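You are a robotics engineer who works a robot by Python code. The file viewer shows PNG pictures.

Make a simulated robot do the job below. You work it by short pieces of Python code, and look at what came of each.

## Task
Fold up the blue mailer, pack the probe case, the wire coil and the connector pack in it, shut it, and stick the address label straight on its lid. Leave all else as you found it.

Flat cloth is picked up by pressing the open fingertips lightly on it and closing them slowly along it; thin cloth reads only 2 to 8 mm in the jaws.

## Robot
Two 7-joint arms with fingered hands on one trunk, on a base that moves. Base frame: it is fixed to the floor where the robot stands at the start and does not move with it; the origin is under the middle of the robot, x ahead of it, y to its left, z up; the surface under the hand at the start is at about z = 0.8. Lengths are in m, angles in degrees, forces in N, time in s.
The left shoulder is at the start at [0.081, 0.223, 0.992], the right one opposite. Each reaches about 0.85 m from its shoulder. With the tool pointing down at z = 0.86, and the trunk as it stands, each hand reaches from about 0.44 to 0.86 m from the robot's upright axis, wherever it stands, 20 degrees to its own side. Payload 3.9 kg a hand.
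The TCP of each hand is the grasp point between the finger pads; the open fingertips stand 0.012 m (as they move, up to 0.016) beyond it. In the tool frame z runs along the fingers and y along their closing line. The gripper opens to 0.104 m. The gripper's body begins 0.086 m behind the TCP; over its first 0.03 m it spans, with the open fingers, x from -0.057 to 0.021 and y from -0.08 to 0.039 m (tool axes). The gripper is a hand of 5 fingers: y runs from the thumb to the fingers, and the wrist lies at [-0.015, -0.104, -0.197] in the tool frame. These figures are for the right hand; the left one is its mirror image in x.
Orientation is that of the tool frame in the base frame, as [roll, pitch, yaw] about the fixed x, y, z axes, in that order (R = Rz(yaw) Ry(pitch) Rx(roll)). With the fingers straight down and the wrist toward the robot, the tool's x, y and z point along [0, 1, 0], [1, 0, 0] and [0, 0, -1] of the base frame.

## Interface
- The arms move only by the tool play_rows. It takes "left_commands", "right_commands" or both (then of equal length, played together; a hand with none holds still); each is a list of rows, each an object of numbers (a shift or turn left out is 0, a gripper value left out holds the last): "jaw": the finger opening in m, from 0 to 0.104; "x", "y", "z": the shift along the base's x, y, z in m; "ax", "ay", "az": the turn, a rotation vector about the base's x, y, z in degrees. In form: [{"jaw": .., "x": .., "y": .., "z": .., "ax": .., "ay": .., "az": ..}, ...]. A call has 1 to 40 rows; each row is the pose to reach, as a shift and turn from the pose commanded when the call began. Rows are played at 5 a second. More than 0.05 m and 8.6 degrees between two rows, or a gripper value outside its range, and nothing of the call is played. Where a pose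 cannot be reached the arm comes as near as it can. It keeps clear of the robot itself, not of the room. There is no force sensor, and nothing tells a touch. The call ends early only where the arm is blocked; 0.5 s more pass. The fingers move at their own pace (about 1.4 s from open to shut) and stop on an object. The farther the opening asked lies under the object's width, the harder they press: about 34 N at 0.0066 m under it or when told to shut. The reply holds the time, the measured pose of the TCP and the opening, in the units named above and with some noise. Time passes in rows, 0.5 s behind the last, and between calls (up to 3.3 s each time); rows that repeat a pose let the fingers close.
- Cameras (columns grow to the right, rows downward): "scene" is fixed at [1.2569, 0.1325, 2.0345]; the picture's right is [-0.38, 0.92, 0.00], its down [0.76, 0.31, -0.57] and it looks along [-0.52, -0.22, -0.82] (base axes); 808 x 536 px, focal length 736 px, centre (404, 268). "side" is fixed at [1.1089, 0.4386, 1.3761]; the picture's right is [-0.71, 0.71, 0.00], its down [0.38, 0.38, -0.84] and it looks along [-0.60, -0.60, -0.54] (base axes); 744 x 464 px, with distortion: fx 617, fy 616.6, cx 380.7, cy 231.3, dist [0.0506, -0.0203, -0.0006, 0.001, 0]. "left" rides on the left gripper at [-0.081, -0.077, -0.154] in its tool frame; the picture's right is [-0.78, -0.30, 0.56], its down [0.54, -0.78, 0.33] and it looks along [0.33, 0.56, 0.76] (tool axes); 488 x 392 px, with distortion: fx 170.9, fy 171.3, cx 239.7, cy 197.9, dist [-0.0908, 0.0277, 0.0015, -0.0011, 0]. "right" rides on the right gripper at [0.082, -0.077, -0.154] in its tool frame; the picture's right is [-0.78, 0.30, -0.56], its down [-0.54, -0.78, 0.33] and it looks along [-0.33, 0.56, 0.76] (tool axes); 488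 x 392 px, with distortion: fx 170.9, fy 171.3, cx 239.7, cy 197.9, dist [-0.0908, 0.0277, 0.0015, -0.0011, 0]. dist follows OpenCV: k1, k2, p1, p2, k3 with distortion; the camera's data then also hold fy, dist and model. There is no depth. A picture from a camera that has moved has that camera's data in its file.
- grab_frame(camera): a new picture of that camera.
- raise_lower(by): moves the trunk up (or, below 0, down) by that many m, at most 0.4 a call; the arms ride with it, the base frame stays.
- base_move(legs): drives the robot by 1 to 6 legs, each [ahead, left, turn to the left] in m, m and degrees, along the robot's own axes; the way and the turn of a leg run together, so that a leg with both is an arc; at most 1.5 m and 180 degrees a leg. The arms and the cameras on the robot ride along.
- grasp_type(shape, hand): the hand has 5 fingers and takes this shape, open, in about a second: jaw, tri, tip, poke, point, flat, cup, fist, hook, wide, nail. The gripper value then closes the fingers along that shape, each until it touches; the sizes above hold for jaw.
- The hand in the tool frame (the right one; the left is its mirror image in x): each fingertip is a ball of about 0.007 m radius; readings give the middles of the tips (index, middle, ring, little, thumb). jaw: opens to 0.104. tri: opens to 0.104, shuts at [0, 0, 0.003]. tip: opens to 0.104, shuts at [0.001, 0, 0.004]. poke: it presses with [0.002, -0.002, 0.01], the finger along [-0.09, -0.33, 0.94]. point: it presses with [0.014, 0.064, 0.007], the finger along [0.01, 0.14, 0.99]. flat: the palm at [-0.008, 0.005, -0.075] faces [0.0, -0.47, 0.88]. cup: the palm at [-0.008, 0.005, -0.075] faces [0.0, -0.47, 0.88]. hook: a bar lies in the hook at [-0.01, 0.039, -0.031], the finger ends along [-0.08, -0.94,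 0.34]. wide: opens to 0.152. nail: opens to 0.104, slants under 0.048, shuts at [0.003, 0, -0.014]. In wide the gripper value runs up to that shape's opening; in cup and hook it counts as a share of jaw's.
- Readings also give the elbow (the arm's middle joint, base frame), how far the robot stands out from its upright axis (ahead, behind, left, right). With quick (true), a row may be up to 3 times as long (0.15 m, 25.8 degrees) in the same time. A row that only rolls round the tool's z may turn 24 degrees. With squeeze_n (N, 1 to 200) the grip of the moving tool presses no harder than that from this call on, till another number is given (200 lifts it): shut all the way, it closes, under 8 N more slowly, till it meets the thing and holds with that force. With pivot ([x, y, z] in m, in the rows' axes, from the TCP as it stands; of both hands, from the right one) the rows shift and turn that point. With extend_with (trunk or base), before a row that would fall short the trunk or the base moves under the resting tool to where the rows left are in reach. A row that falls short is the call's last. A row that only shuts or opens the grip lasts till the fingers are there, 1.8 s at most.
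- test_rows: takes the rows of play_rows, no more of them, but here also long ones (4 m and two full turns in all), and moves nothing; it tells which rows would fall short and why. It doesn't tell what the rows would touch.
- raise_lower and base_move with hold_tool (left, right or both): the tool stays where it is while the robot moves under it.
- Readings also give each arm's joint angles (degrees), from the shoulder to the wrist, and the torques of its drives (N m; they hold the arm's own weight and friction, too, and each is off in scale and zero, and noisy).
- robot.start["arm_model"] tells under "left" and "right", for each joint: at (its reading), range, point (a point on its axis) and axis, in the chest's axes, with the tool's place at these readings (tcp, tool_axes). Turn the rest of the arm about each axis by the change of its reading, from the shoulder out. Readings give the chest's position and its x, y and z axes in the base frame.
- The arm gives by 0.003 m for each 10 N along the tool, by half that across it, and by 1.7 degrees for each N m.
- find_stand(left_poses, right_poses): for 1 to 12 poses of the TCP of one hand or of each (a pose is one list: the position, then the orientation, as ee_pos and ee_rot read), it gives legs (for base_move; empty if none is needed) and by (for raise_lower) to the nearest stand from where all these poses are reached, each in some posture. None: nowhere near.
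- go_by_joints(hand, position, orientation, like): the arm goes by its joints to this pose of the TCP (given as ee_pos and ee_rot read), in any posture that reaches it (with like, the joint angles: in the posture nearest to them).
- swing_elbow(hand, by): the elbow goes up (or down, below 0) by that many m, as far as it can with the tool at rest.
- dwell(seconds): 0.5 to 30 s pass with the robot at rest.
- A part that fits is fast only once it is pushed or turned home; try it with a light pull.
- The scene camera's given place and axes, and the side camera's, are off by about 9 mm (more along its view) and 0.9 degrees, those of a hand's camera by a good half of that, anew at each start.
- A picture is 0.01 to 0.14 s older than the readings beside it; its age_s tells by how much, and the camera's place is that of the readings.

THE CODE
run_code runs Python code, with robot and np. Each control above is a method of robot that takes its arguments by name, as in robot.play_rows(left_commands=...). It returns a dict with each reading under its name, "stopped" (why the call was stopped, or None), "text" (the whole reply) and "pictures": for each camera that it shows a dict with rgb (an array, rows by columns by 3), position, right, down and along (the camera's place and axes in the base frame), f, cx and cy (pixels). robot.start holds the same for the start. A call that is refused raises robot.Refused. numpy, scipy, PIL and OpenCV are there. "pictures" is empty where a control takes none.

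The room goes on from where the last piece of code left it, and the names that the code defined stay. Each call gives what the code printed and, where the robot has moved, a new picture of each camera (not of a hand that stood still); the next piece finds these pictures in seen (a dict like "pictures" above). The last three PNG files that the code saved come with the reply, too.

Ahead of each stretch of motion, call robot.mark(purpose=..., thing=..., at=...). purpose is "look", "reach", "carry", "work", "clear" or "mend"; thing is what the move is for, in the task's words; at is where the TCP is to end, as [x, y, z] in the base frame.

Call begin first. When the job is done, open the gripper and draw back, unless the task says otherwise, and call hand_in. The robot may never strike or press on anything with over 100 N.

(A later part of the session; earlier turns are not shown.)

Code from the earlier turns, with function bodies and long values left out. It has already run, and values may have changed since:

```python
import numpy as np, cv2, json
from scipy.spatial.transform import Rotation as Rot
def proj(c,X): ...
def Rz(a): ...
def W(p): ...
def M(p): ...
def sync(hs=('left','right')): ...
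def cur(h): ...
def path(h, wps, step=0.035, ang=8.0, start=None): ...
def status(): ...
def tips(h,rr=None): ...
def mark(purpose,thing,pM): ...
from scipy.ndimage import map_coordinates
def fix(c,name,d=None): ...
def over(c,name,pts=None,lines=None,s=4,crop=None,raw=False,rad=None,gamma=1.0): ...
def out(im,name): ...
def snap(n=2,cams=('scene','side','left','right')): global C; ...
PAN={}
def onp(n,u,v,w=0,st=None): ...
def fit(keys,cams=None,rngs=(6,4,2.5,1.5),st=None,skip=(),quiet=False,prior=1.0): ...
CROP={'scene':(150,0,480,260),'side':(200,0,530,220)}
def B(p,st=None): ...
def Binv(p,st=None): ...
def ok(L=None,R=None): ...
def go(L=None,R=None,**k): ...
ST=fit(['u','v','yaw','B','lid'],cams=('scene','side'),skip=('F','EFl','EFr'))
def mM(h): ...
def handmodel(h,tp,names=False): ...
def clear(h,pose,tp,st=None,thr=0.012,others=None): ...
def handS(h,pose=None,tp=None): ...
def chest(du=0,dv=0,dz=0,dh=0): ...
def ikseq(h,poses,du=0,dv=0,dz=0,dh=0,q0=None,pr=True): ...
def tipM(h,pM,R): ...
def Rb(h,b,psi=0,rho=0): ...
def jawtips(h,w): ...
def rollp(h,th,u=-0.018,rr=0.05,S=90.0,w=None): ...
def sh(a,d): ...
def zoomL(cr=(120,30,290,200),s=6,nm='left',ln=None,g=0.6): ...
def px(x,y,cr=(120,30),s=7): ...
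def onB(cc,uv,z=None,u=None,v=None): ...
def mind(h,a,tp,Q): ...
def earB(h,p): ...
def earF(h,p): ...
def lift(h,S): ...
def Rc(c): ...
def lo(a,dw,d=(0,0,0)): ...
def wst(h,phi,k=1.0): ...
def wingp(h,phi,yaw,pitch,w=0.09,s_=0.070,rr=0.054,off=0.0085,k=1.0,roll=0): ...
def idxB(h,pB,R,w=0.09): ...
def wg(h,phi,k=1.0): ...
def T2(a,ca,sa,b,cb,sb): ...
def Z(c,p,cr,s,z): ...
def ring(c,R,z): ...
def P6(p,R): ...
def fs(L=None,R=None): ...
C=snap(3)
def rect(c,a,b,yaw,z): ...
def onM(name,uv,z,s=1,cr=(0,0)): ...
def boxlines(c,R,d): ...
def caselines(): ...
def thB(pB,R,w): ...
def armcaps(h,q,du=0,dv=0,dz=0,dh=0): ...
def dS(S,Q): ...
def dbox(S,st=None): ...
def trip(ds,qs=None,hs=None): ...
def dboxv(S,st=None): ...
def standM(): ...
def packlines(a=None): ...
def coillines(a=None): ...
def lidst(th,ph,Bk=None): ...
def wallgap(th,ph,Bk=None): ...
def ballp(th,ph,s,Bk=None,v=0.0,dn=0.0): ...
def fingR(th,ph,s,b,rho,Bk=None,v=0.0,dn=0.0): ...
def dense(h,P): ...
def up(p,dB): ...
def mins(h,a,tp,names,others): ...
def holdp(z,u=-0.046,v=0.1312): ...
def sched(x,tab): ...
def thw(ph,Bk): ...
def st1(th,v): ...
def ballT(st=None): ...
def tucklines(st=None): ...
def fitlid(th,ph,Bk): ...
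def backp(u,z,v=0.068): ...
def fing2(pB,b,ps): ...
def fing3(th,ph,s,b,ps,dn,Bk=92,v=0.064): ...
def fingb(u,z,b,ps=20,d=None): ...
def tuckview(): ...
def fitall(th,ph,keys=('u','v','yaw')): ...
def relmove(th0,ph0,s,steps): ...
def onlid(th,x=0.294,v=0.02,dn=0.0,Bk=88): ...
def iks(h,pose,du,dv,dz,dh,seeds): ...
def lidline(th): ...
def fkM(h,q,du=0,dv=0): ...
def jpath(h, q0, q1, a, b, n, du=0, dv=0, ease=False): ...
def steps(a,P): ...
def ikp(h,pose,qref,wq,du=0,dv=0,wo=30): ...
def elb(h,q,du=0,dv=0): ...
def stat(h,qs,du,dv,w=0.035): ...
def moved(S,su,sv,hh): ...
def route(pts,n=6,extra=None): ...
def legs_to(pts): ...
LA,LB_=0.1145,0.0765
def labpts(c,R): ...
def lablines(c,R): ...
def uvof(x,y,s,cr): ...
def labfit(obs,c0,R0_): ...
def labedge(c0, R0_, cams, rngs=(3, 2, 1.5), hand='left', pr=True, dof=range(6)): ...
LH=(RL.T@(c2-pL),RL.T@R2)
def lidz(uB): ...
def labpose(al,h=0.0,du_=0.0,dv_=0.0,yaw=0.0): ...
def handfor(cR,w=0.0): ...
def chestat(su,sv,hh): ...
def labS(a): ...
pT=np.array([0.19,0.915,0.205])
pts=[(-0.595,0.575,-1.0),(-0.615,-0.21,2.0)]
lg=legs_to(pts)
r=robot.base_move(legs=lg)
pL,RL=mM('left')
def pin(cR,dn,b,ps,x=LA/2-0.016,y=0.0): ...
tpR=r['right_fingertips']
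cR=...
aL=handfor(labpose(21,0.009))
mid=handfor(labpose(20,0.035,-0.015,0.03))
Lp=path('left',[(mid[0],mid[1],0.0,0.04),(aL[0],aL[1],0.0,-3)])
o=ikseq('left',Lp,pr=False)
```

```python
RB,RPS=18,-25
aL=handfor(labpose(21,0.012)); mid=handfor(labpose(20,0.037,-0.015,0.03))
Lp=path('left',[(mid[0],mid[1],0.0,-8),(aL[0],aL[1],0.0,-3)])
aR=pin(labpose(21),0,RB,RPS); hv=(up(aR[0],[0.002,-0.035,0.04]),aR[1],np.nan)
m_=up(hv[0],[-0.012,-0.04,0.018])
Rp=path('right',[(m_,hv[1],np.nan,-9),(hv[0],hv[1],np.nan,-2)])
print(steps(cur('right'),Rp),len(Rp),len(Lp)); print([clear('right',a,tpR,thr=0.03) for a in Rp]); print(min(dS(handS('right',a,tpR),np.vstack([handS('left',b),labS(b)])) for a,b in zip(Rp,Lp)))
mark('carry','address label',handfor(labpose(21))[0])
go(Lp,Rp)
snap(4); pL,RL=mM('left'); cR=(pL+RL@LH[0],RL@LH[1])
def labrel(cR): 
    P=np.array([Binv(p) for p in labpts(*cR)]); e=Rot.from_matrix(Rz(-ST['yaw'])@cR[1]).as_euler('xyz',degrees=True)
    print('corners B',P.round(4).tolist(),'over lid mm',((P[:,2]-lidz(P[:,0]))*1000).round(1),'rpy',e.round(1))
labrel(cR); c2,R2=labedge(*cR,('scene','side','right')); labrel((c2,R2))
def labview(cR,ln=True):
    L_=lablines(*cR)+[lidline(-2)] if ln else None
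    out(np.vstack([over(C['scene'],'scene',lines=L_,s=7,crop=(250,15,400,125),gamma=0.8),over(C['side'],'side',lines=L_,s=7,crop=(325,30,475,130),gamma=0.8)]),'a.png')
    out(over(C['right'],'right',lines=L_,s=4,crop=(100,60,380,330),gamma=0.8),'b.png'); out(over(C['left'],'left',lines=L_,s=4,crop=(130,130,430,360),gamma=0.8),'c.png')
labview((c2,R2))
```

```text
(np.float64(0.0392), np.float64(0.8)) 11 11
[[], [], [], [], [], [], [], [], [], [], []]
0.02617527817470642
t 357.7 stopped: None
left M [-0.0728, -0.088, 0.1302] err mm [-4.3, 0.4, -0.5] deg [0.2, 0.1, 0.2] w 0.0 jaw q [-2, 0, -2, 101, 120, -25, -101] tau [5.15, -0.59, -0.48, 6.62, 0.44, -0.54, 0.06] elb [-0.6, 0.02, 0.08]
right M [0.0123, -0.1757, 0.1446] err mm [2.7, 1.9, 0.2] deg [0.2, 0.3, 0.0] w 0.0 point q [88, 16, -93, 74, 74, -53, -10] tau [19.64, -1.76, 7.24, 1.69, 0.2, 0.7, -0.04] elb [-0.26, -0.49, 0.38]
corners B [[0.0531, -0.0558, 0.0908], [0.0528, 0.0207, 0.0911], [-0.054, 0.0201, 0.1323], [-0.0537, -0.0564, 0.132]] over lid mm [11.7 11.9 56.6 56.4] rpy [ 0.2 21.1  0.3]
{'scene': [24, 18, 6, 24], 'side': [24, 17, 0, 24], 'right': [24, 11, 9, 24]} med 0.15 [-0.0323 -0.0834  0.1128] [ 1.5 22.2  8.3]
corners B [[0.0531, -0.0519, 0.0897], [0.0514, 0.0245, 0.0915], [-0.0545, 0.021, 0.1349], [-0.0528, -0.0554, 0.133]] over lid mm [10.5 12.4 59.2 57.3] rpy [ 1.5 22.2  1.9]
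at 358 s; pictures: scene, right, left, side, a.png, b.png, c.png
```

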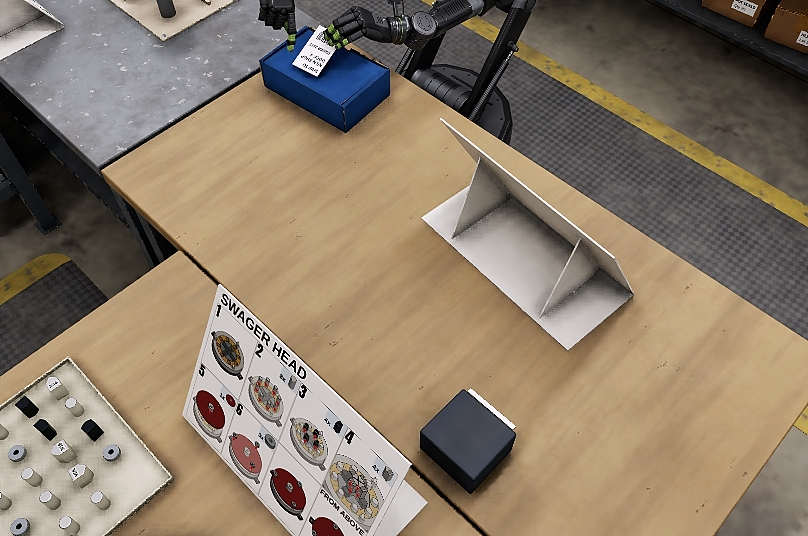

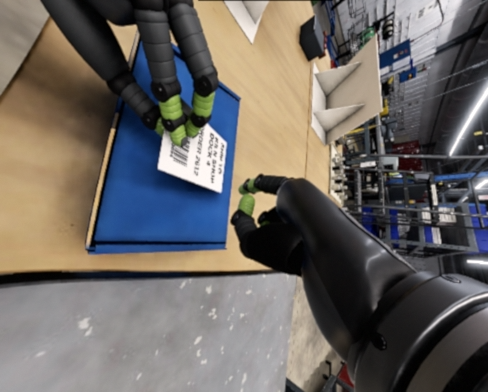

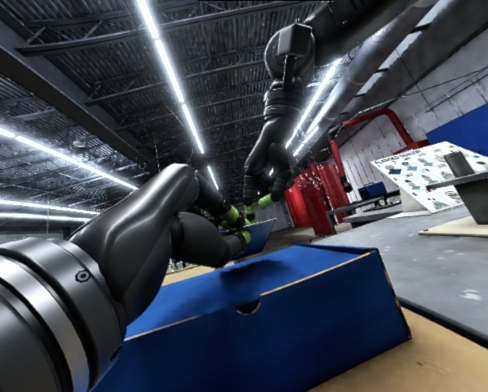

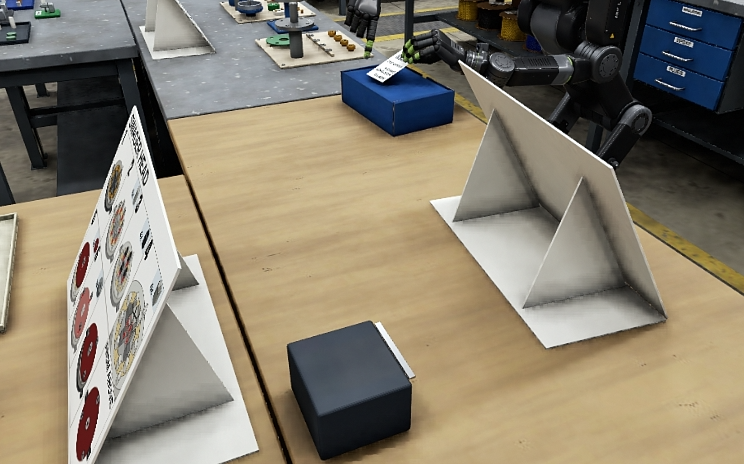

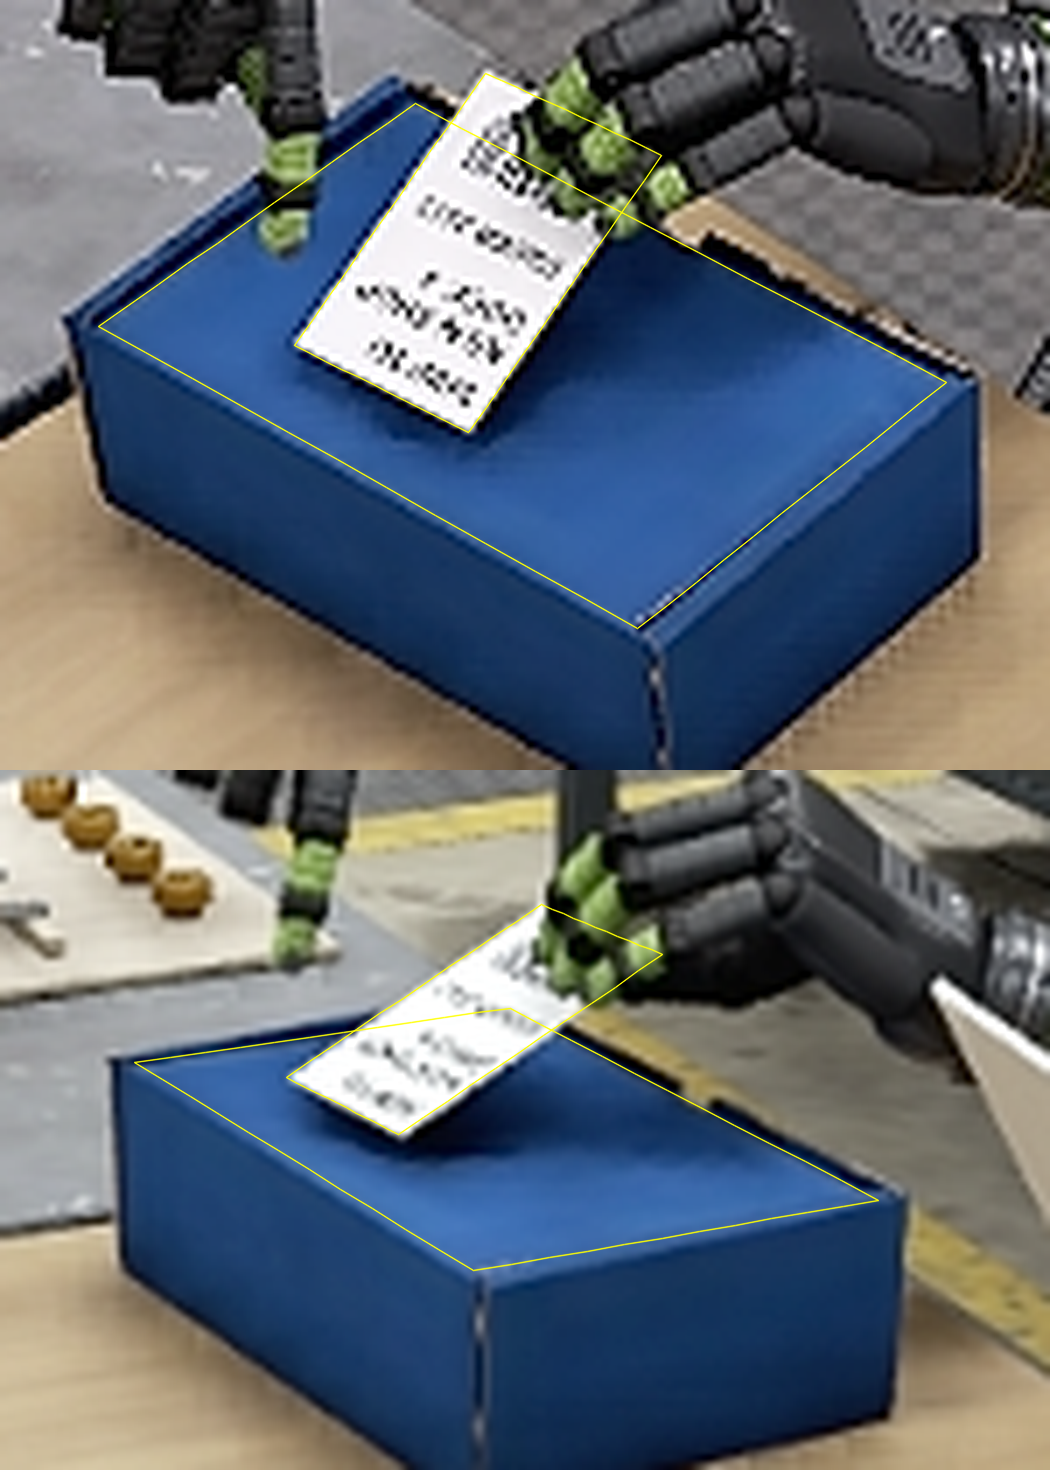

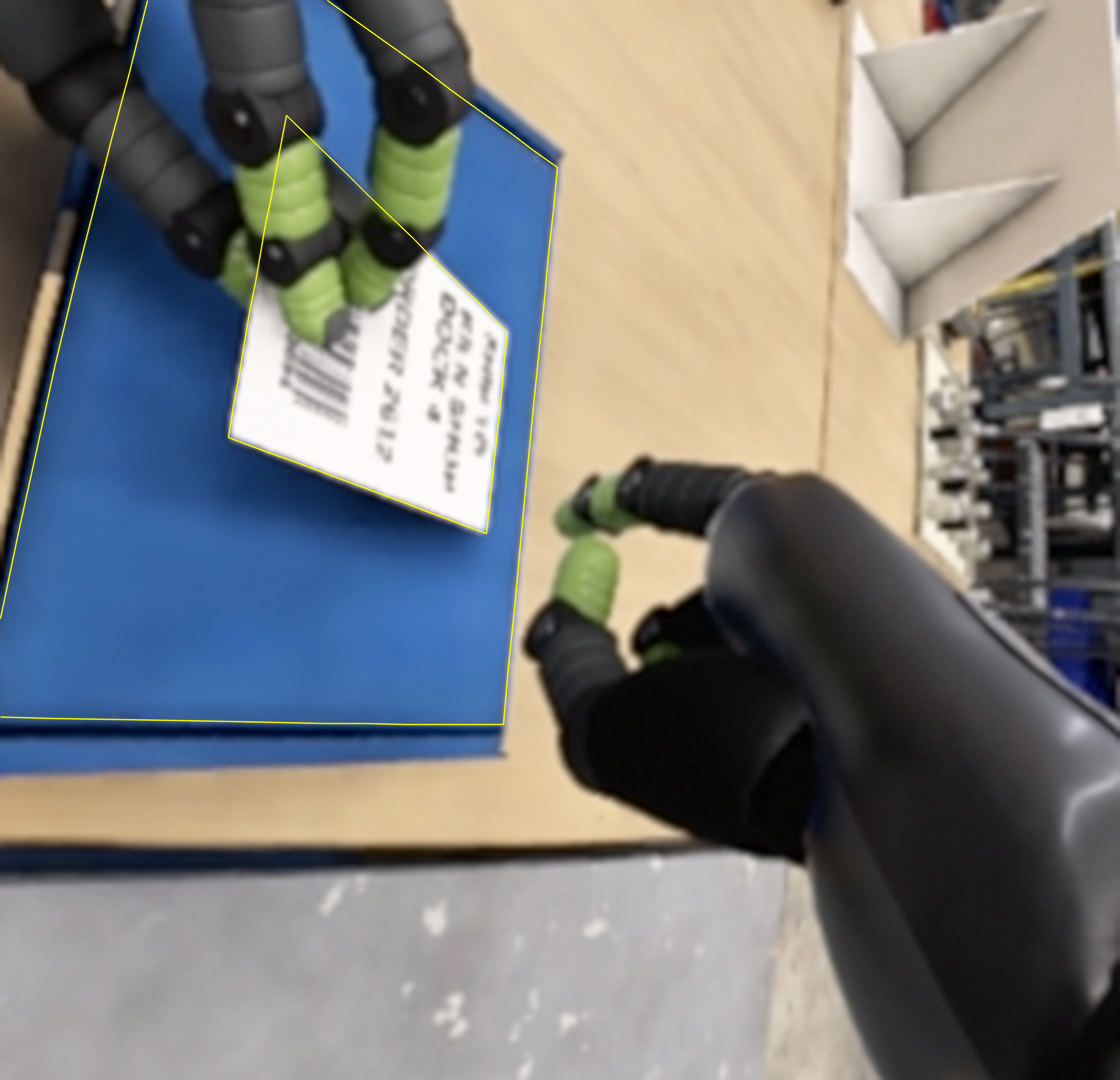

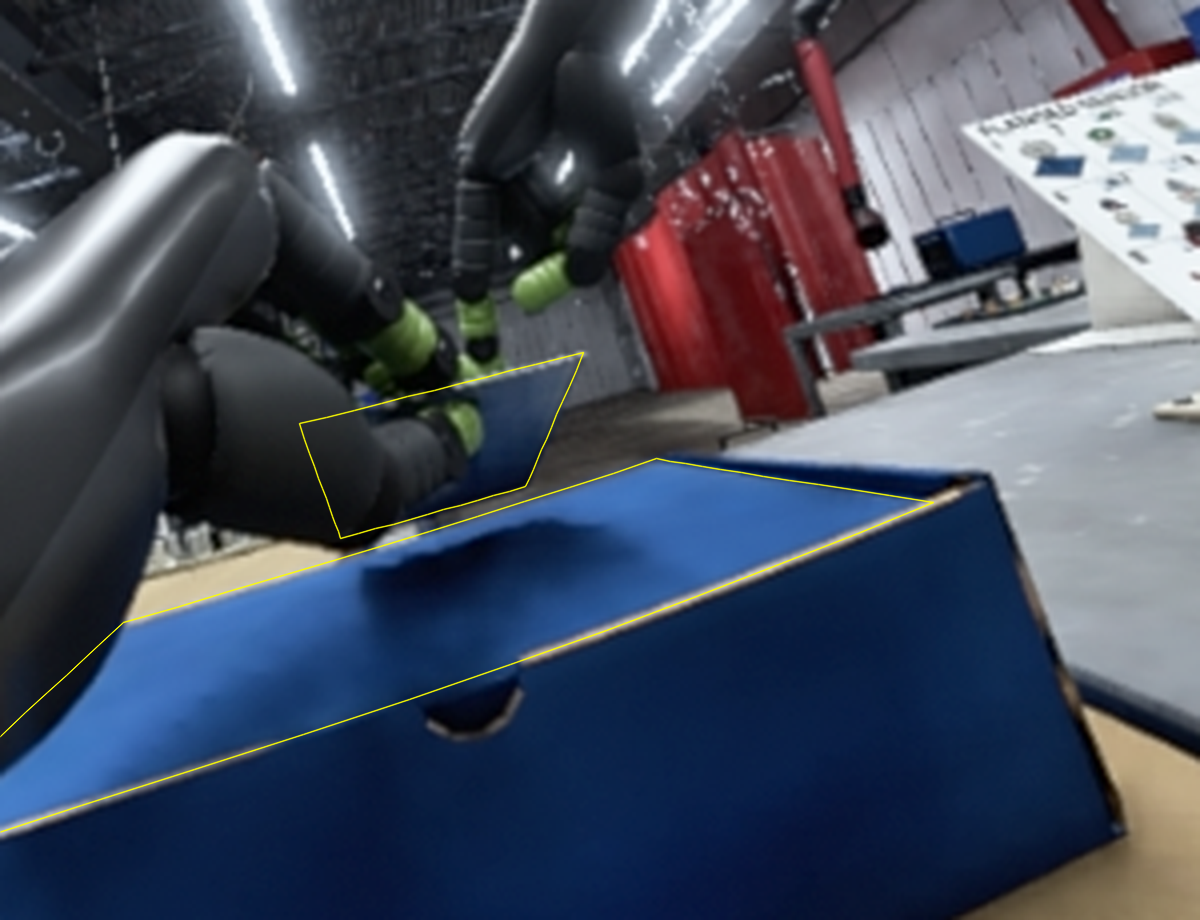

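```python
snap(8)
st=fit(['u','v','yaw'],cams=('scene','side'),skip=('T',)); st_r=fit(['u','v','yaw'],cams=('right',),skip=('T',))
for cams in [('scene','side'),('right',),('scene','right'),('scene','side','right')]:
    print(cams); x=labedge(c2,R2,cams,pr=False); labrel(x); d=(Rz(-ST['yaw'])@x[1]); print('   long axis yaw %.2f, far edge yaw %.2f'%(np.degrees(np.arctan2(d[1,0],d[0,0])),np.degrees(np.arctan2(-d[0,1],d[1,1]))))
# direction of the box's back top edge and of the right wall, seen by the right camera
cc=fix(C['right'],'right'); im=cc['rgb'].astype(float); bl=im[...,2]-im[...,0]
def edgeline(P0,P1,nB,z,n=30):
    o=[]
    for t in np.linspace(0,1,n):
        p=np.array(P0)*(1-t)+np.array(P1)*t; s=np.linspace(-0.008,0.008,81); Q=np.array([B(p+np.array(nB)*x) for x in s]); uv=proj(cc,W(Q)); b=map_coordinates(bl,[uv[:,1],uv[:,0]],order=1)
        if b[0]>40 and b[-1]<-20:
            mid=(np.median(b[:15])+np.median(b[-15:]))/2; j=np.where((b[:-1]>=mid)&(b[1:]<mid))[0][-1]; o.append(p+np.array(nB)*s[j])
    return np.array(o)
E=edgeline([0.079,-0.11,0.08],[0.079,0.11,0.08],[1,0,0],0.08); k=np.polyfit(E[:,1],E[:,0],1); print(len(E),'back edge u at v=0 %.4f yaw %.2f'%(k[1],-np.degrees(np.arctan(k[0]))))
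E=edgeline([-0.07,-0.13,0.079],[0.07,-0.13,0.079],[0,-1,0],0.08); k=np.polyfit(E[:,0],E[:,1],1); print(len(E),'right edge v %.4f yaw %.2f'%(k[1],np.degrees(np.arctan(k[0]))), [Binv(onp('Sr',*p)).round(4).tolist() for p in PAN['Sr'][3]])
```

```text
{'u': -0.0333, 'v': -0.0679, 'yaw': 6.48} [('scene', 218, 0.43), ('side', 209, 0.22)]
{'u': -0.0272, 'v': -0.0693, 'yaw': 6.74} [('right', 162, 1.14)]
('scene', 'side')
corners B [[0.0516, -0.0534, 0.0885], [0.0494, 0.023, 0.0895], [-0.0562, 0.0196, 0.1336], [-0.0541, -0.0569, 0.1326]] over lid mm [ 9.4 10.5 58.  57. ] rpy [ 0.8 22.6  1.9]
   long axis yaw 1.88, far edge yaw 1.58
('right',)
corners B [[0.0524, -0.0524, 0.0905], [0.051, 0.024, 0.0925], [-0.0548, 0.0208, 0.1363], [-0.0533, -0.0556, 0.1343]] over lid mm [11.4 13.4 60.7 58.7] rpy [ 1.6 22.5  1.7]
   long axis yaw 1.74, far edge yaw 1.11
('scene', 'right')
corners B [[0.0529, -0.0521, 0.09], [0.0513, 0.0243, 0.092], [-0.0546, 0.021, 0.1354], [-0.053, -0.0555, 0.1335]] over lid mm [10.9 12.9 59.8 57.8] rpy [ 1.6 22.3  1.8]
   long axis yaw 1.79, far edge yaw 1.19
('scene', 'side', 'right')
corners B [[0.0531, -0.0519, 0.0897], [0.0514, 0.0245, 0.0915], [-0.0545, 0.0211, 0.1349], [-0.0528, -0.0554, 0.133]] over lid mm [10.5 12.4 59.3 57.3] rpy [ 1.5 22.2  1.9]
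   long axis yaw 1.88, far edge yaw 1.31
30 back edge u at v=0 0.0789 yaw -0.06
15 right edge v -0.1330 yaw 0.36 [[-0.083, -0.1305, 0.0], [-0.083, -0.1305, 0.0785], [0.083, -0.1305, 0.0785], [0.083, -0.1305, 0.0]]
at 358 s; pictures: none, as the robot has not moved
```

```python
ST['yaw']=6.48
c2,R2=labedge(c2,R2,('scene','side','right'),pr=False)
pL,RL=mM('left'); LH=(RL.T@(c2-pL),RL.T@R2); pc0,Rc0,_=cur('left'); eL=pL-pc0; eRot=RL@Rc0.T
def cmdL(a,k=0.8): return (a[0]-k*eL,eRot.T@a[1],a[2])
a1=cmdL(handfor(labpose(21,0.005))); a2=cmdL(handfor(labpose(21,-0.0008)))
Lp=path('left',[(*a1,-2),(*a2,-3)])
eR=mM('right')[0]-cur('right')[0]
def cmdR(a,k=0.7): return (a[0]-k*eR,a[1],np.nan)
b1=cmdR(pin(labpose(21),0.024,RB,RPS,y=-0.008)); b2=cmdR(pin(labpose(21),0.008,RB,RPS))
Rp=path('right',[(*b1,-2),(*b2,-3)])
print(clear('left',handfor(labpose(21,-0.001)),jawtips('left',0.01),thr=0.02))
mark('carry','address label',a2[0])
go(Lp,Rp)
snap(4); pL,RL=mM('left'); cR=(pL+RL@LH[0],RL@LH[1]); labrel(cR); c2,R2=labedge(*cR,('scene','side','right')); labrel((c2,R2)); print('R tip in label',((tips('right')[0]-c2)@R2).round(4)); labview((c2,R2))
```

```text
['F:t1 7', 'lid:t1 11', 'T:t1 12']
t 359.9 stopped: None
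left M [-0.07, -0.0908, 0.1179] err mm [-5.0, -0.7, 1.2] deg [0.2, -0.2, -0.0] w 0.0 jaw q [-1, 0, -1, 97, 126, -30, -108] tau [5.79, -1.05, -0.31, 6.9, 0.48, -0.62, -0.01] elb [-0.59, 0.01, 0.08]
right M [0.0049, -0.1429, 0.1122] err mm [0.1, 1.0, 0.4] deg [0.0, 0.4, 0.1] w 0.0 point q [86, 10, -96, 71, 71, -50, -7] tau [19.22, -1.97, 7.6, 1.43, 0.32, 0.84, -0.14] elb [-0.26, -0.45, 0.37]
corners B [[0.0555, -0.0585, 0.0808], [0.0559, 0.018, 0.0808], [-0.0512, 0.0185, 0.1213], [-0.0516, -0.058, 0.1213]] over lid mm [ 1.6  1.5 45.6 45.6] rpy [-0.  20.7 -0.3]
{'scene': [24, 16, 6, 19], 'side': [23, 17, 0, 20], 'right': [23, 8, 9, 23]} med 0.15 [-0.0283 -0.0873  0.1003] [-0.  20.4  6.4]
corners B [[0.0564, -0.0581, 0.0799], [0.0565, 0.0184, 0.0799], [-0.0508, 0.0186, 0.1198], [-0.0509, -0.0579, 0.1198]] over lid mm [ 0.6  0.6 44.1 44.1] rpy [-0.  20.4 -0.1]
R tip in label [0.0407 0.0021 0.0144]
at 360 s; pictures: scene, right, left, side, a.png, b.png, c.png
```

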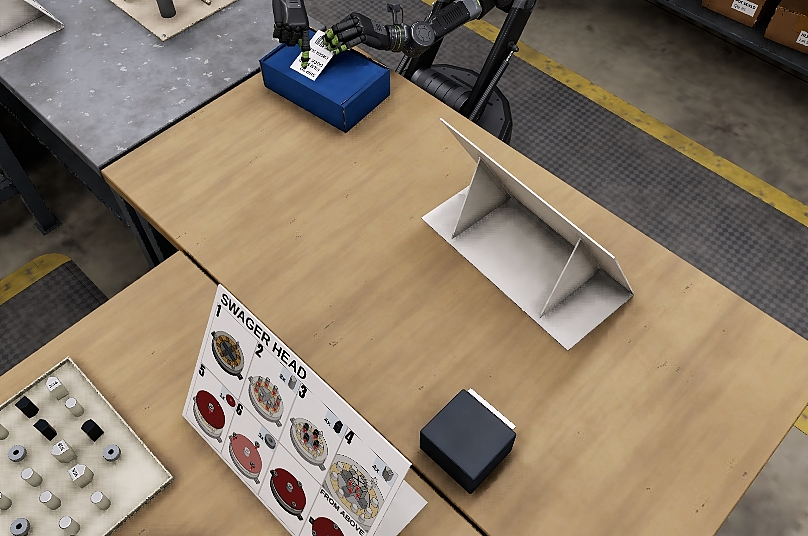

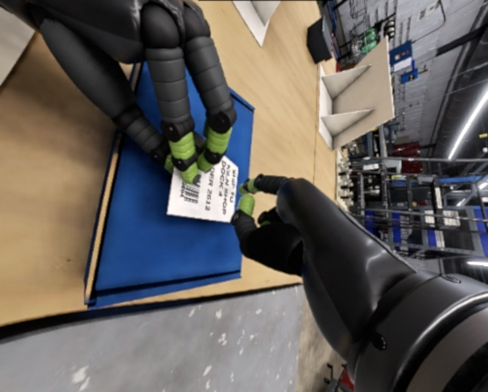

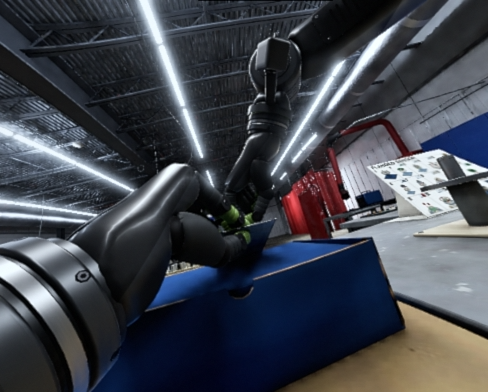

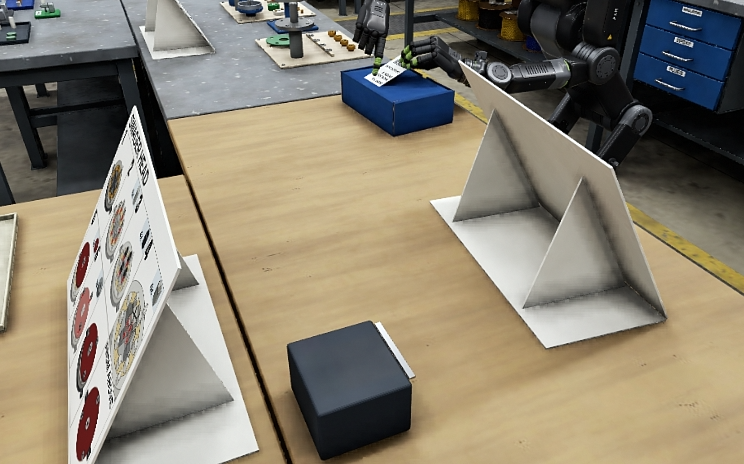

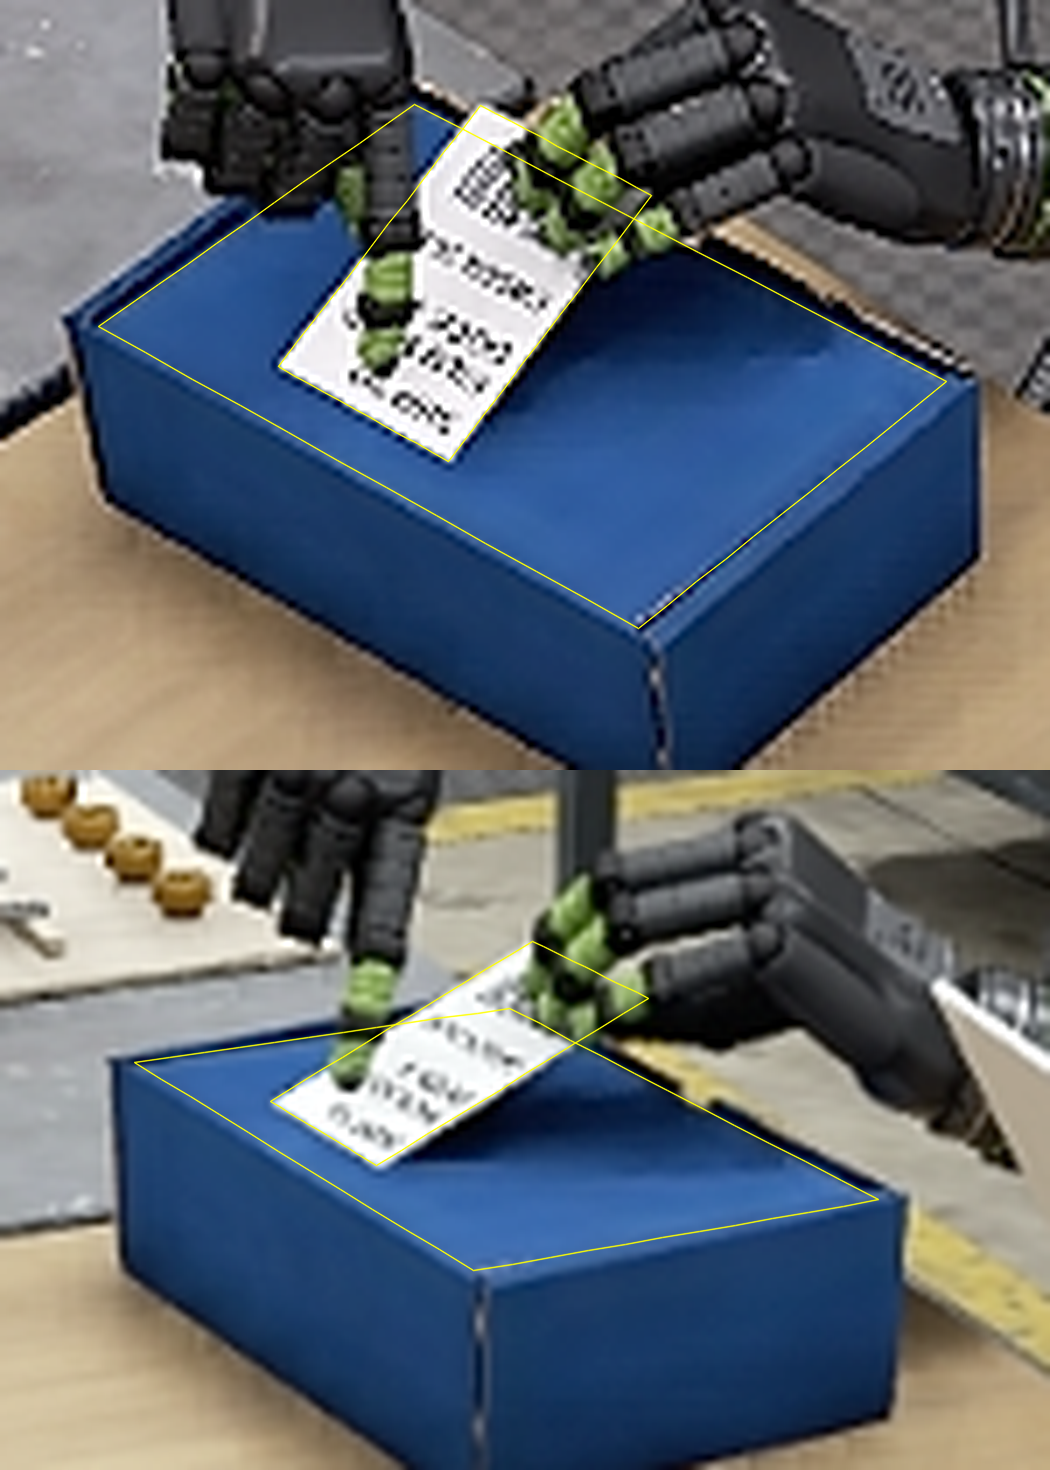

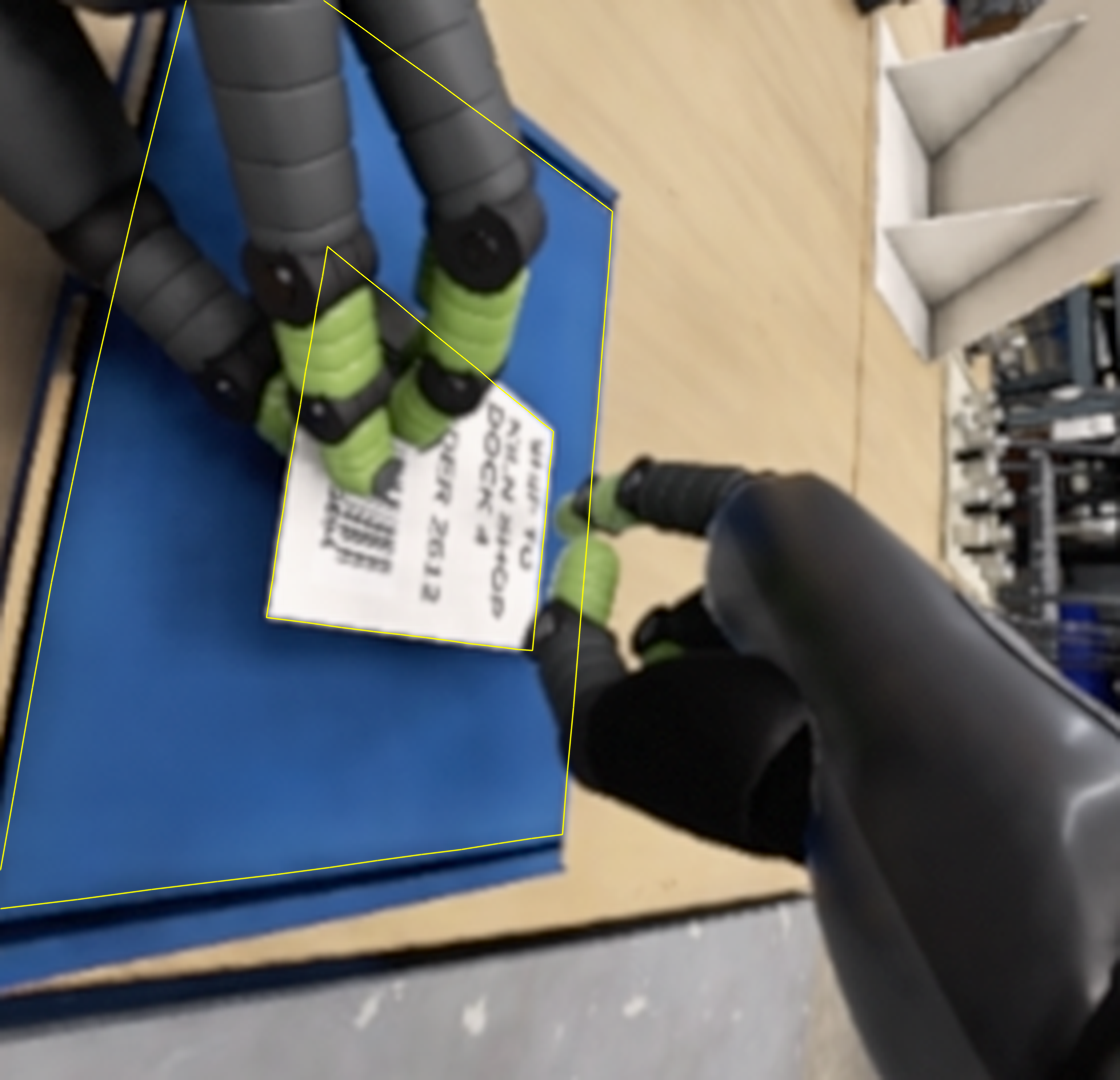

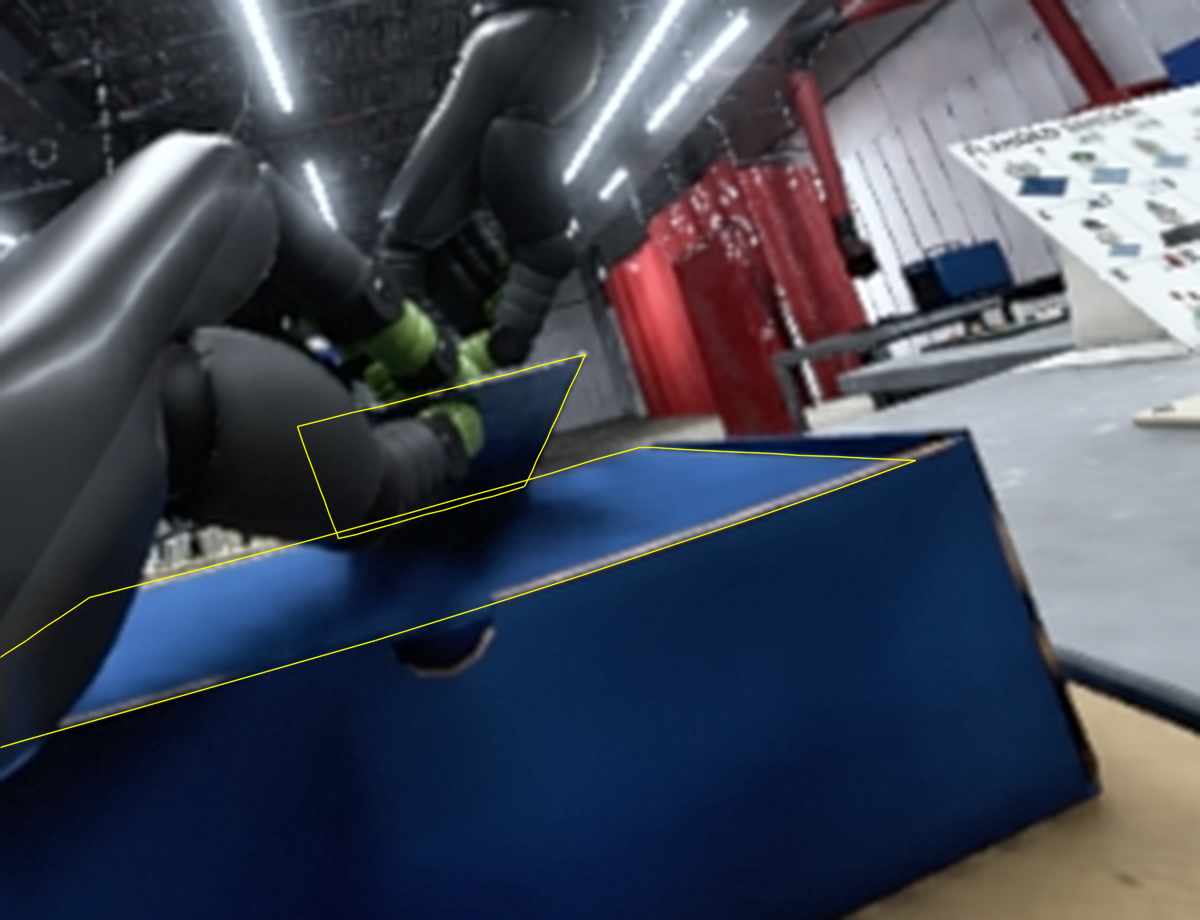

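```python
t0=np.array(r['right_fingertips'][0]); pR,RR,_=cur('right')
Rp=path('right',[(pR+[0,0,-0.007],RR,np.nan,-1),(pR+[0,0,-0.0108],RR,np.nan,-2)])
mark('work','address label',Rp[-1][0])
go(None,Rp); print('finger give',((np.array(r['right_fingertips'][0])-t0)*1000).round(1))
snap(4); c2,R2=labedge(c2,R2,('scene','side','right')); labrel((c2,R2)); print('R tip in label',((tips('right')[0]-c2)@R2).round(4)); print('L tips in label',((tips('left')-c2)@R2).round(4).tolist()); labview((c2,R2))
```

```text
t 360.9 stopped: None
left M [-0.07, -0.0906, 0.1179] err mm [-5.0, -0.5, 1.2] deg [0.2, -0.2, -0.0] w 0.0 jaw q [-1, 0, -1, 97, 126, -30, -108] tau [5.6, -1.33, -0.86, 6.43, 0.55, -0.61, -0.03] elb [-0.59, 0.01, 0.08]
right M [0.0051, -0.1416, 0.1019] err mm [0.2, 2.3, 0.9] deg [0.1, 0.2, 0.1] w 0.0 point q [85, 10, -96, 70, 71, -49, -7] tau [19.81, -1.5, 7.26, 0.85, 0.15, 0.76, -0.1] elb [-0.26, -0.46, 0.36]
finger give [0. 0. 0.]
{'scene': [24, 16, 6, 18], 'side': [23, 16, 0, 20], 'right': [11, 7, 9, 19]} med 0.15 [-0.029  -0.0873  0.1   ] [-0.  20.6  6.4]
corners B [[0.0556, -0.0581, 0.0794], [0.0558, 0.0184, 0.0794], [-0.0514, 0.0187, 0.1197], [-0.0516, -0.0578, 0.1197]] over lid mm [ 0.2  0.1 44.  44. ] rpy [-0.  20.6 -0.1]
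R tip in label [0.045  0.0034 0.0056]
L tips in label [[-0.0464, -0.0054, 0.0024], [-0.0355, 0.0083, 0.0068], [-0.0286, 0.0227, 0.0042], [-0.0289, 0.0418, 0.0035], [-0.0436, -0.0006, -0.0076]]
at 361 s; pictures: scene, right, side, a.png, b.png, c.png
```

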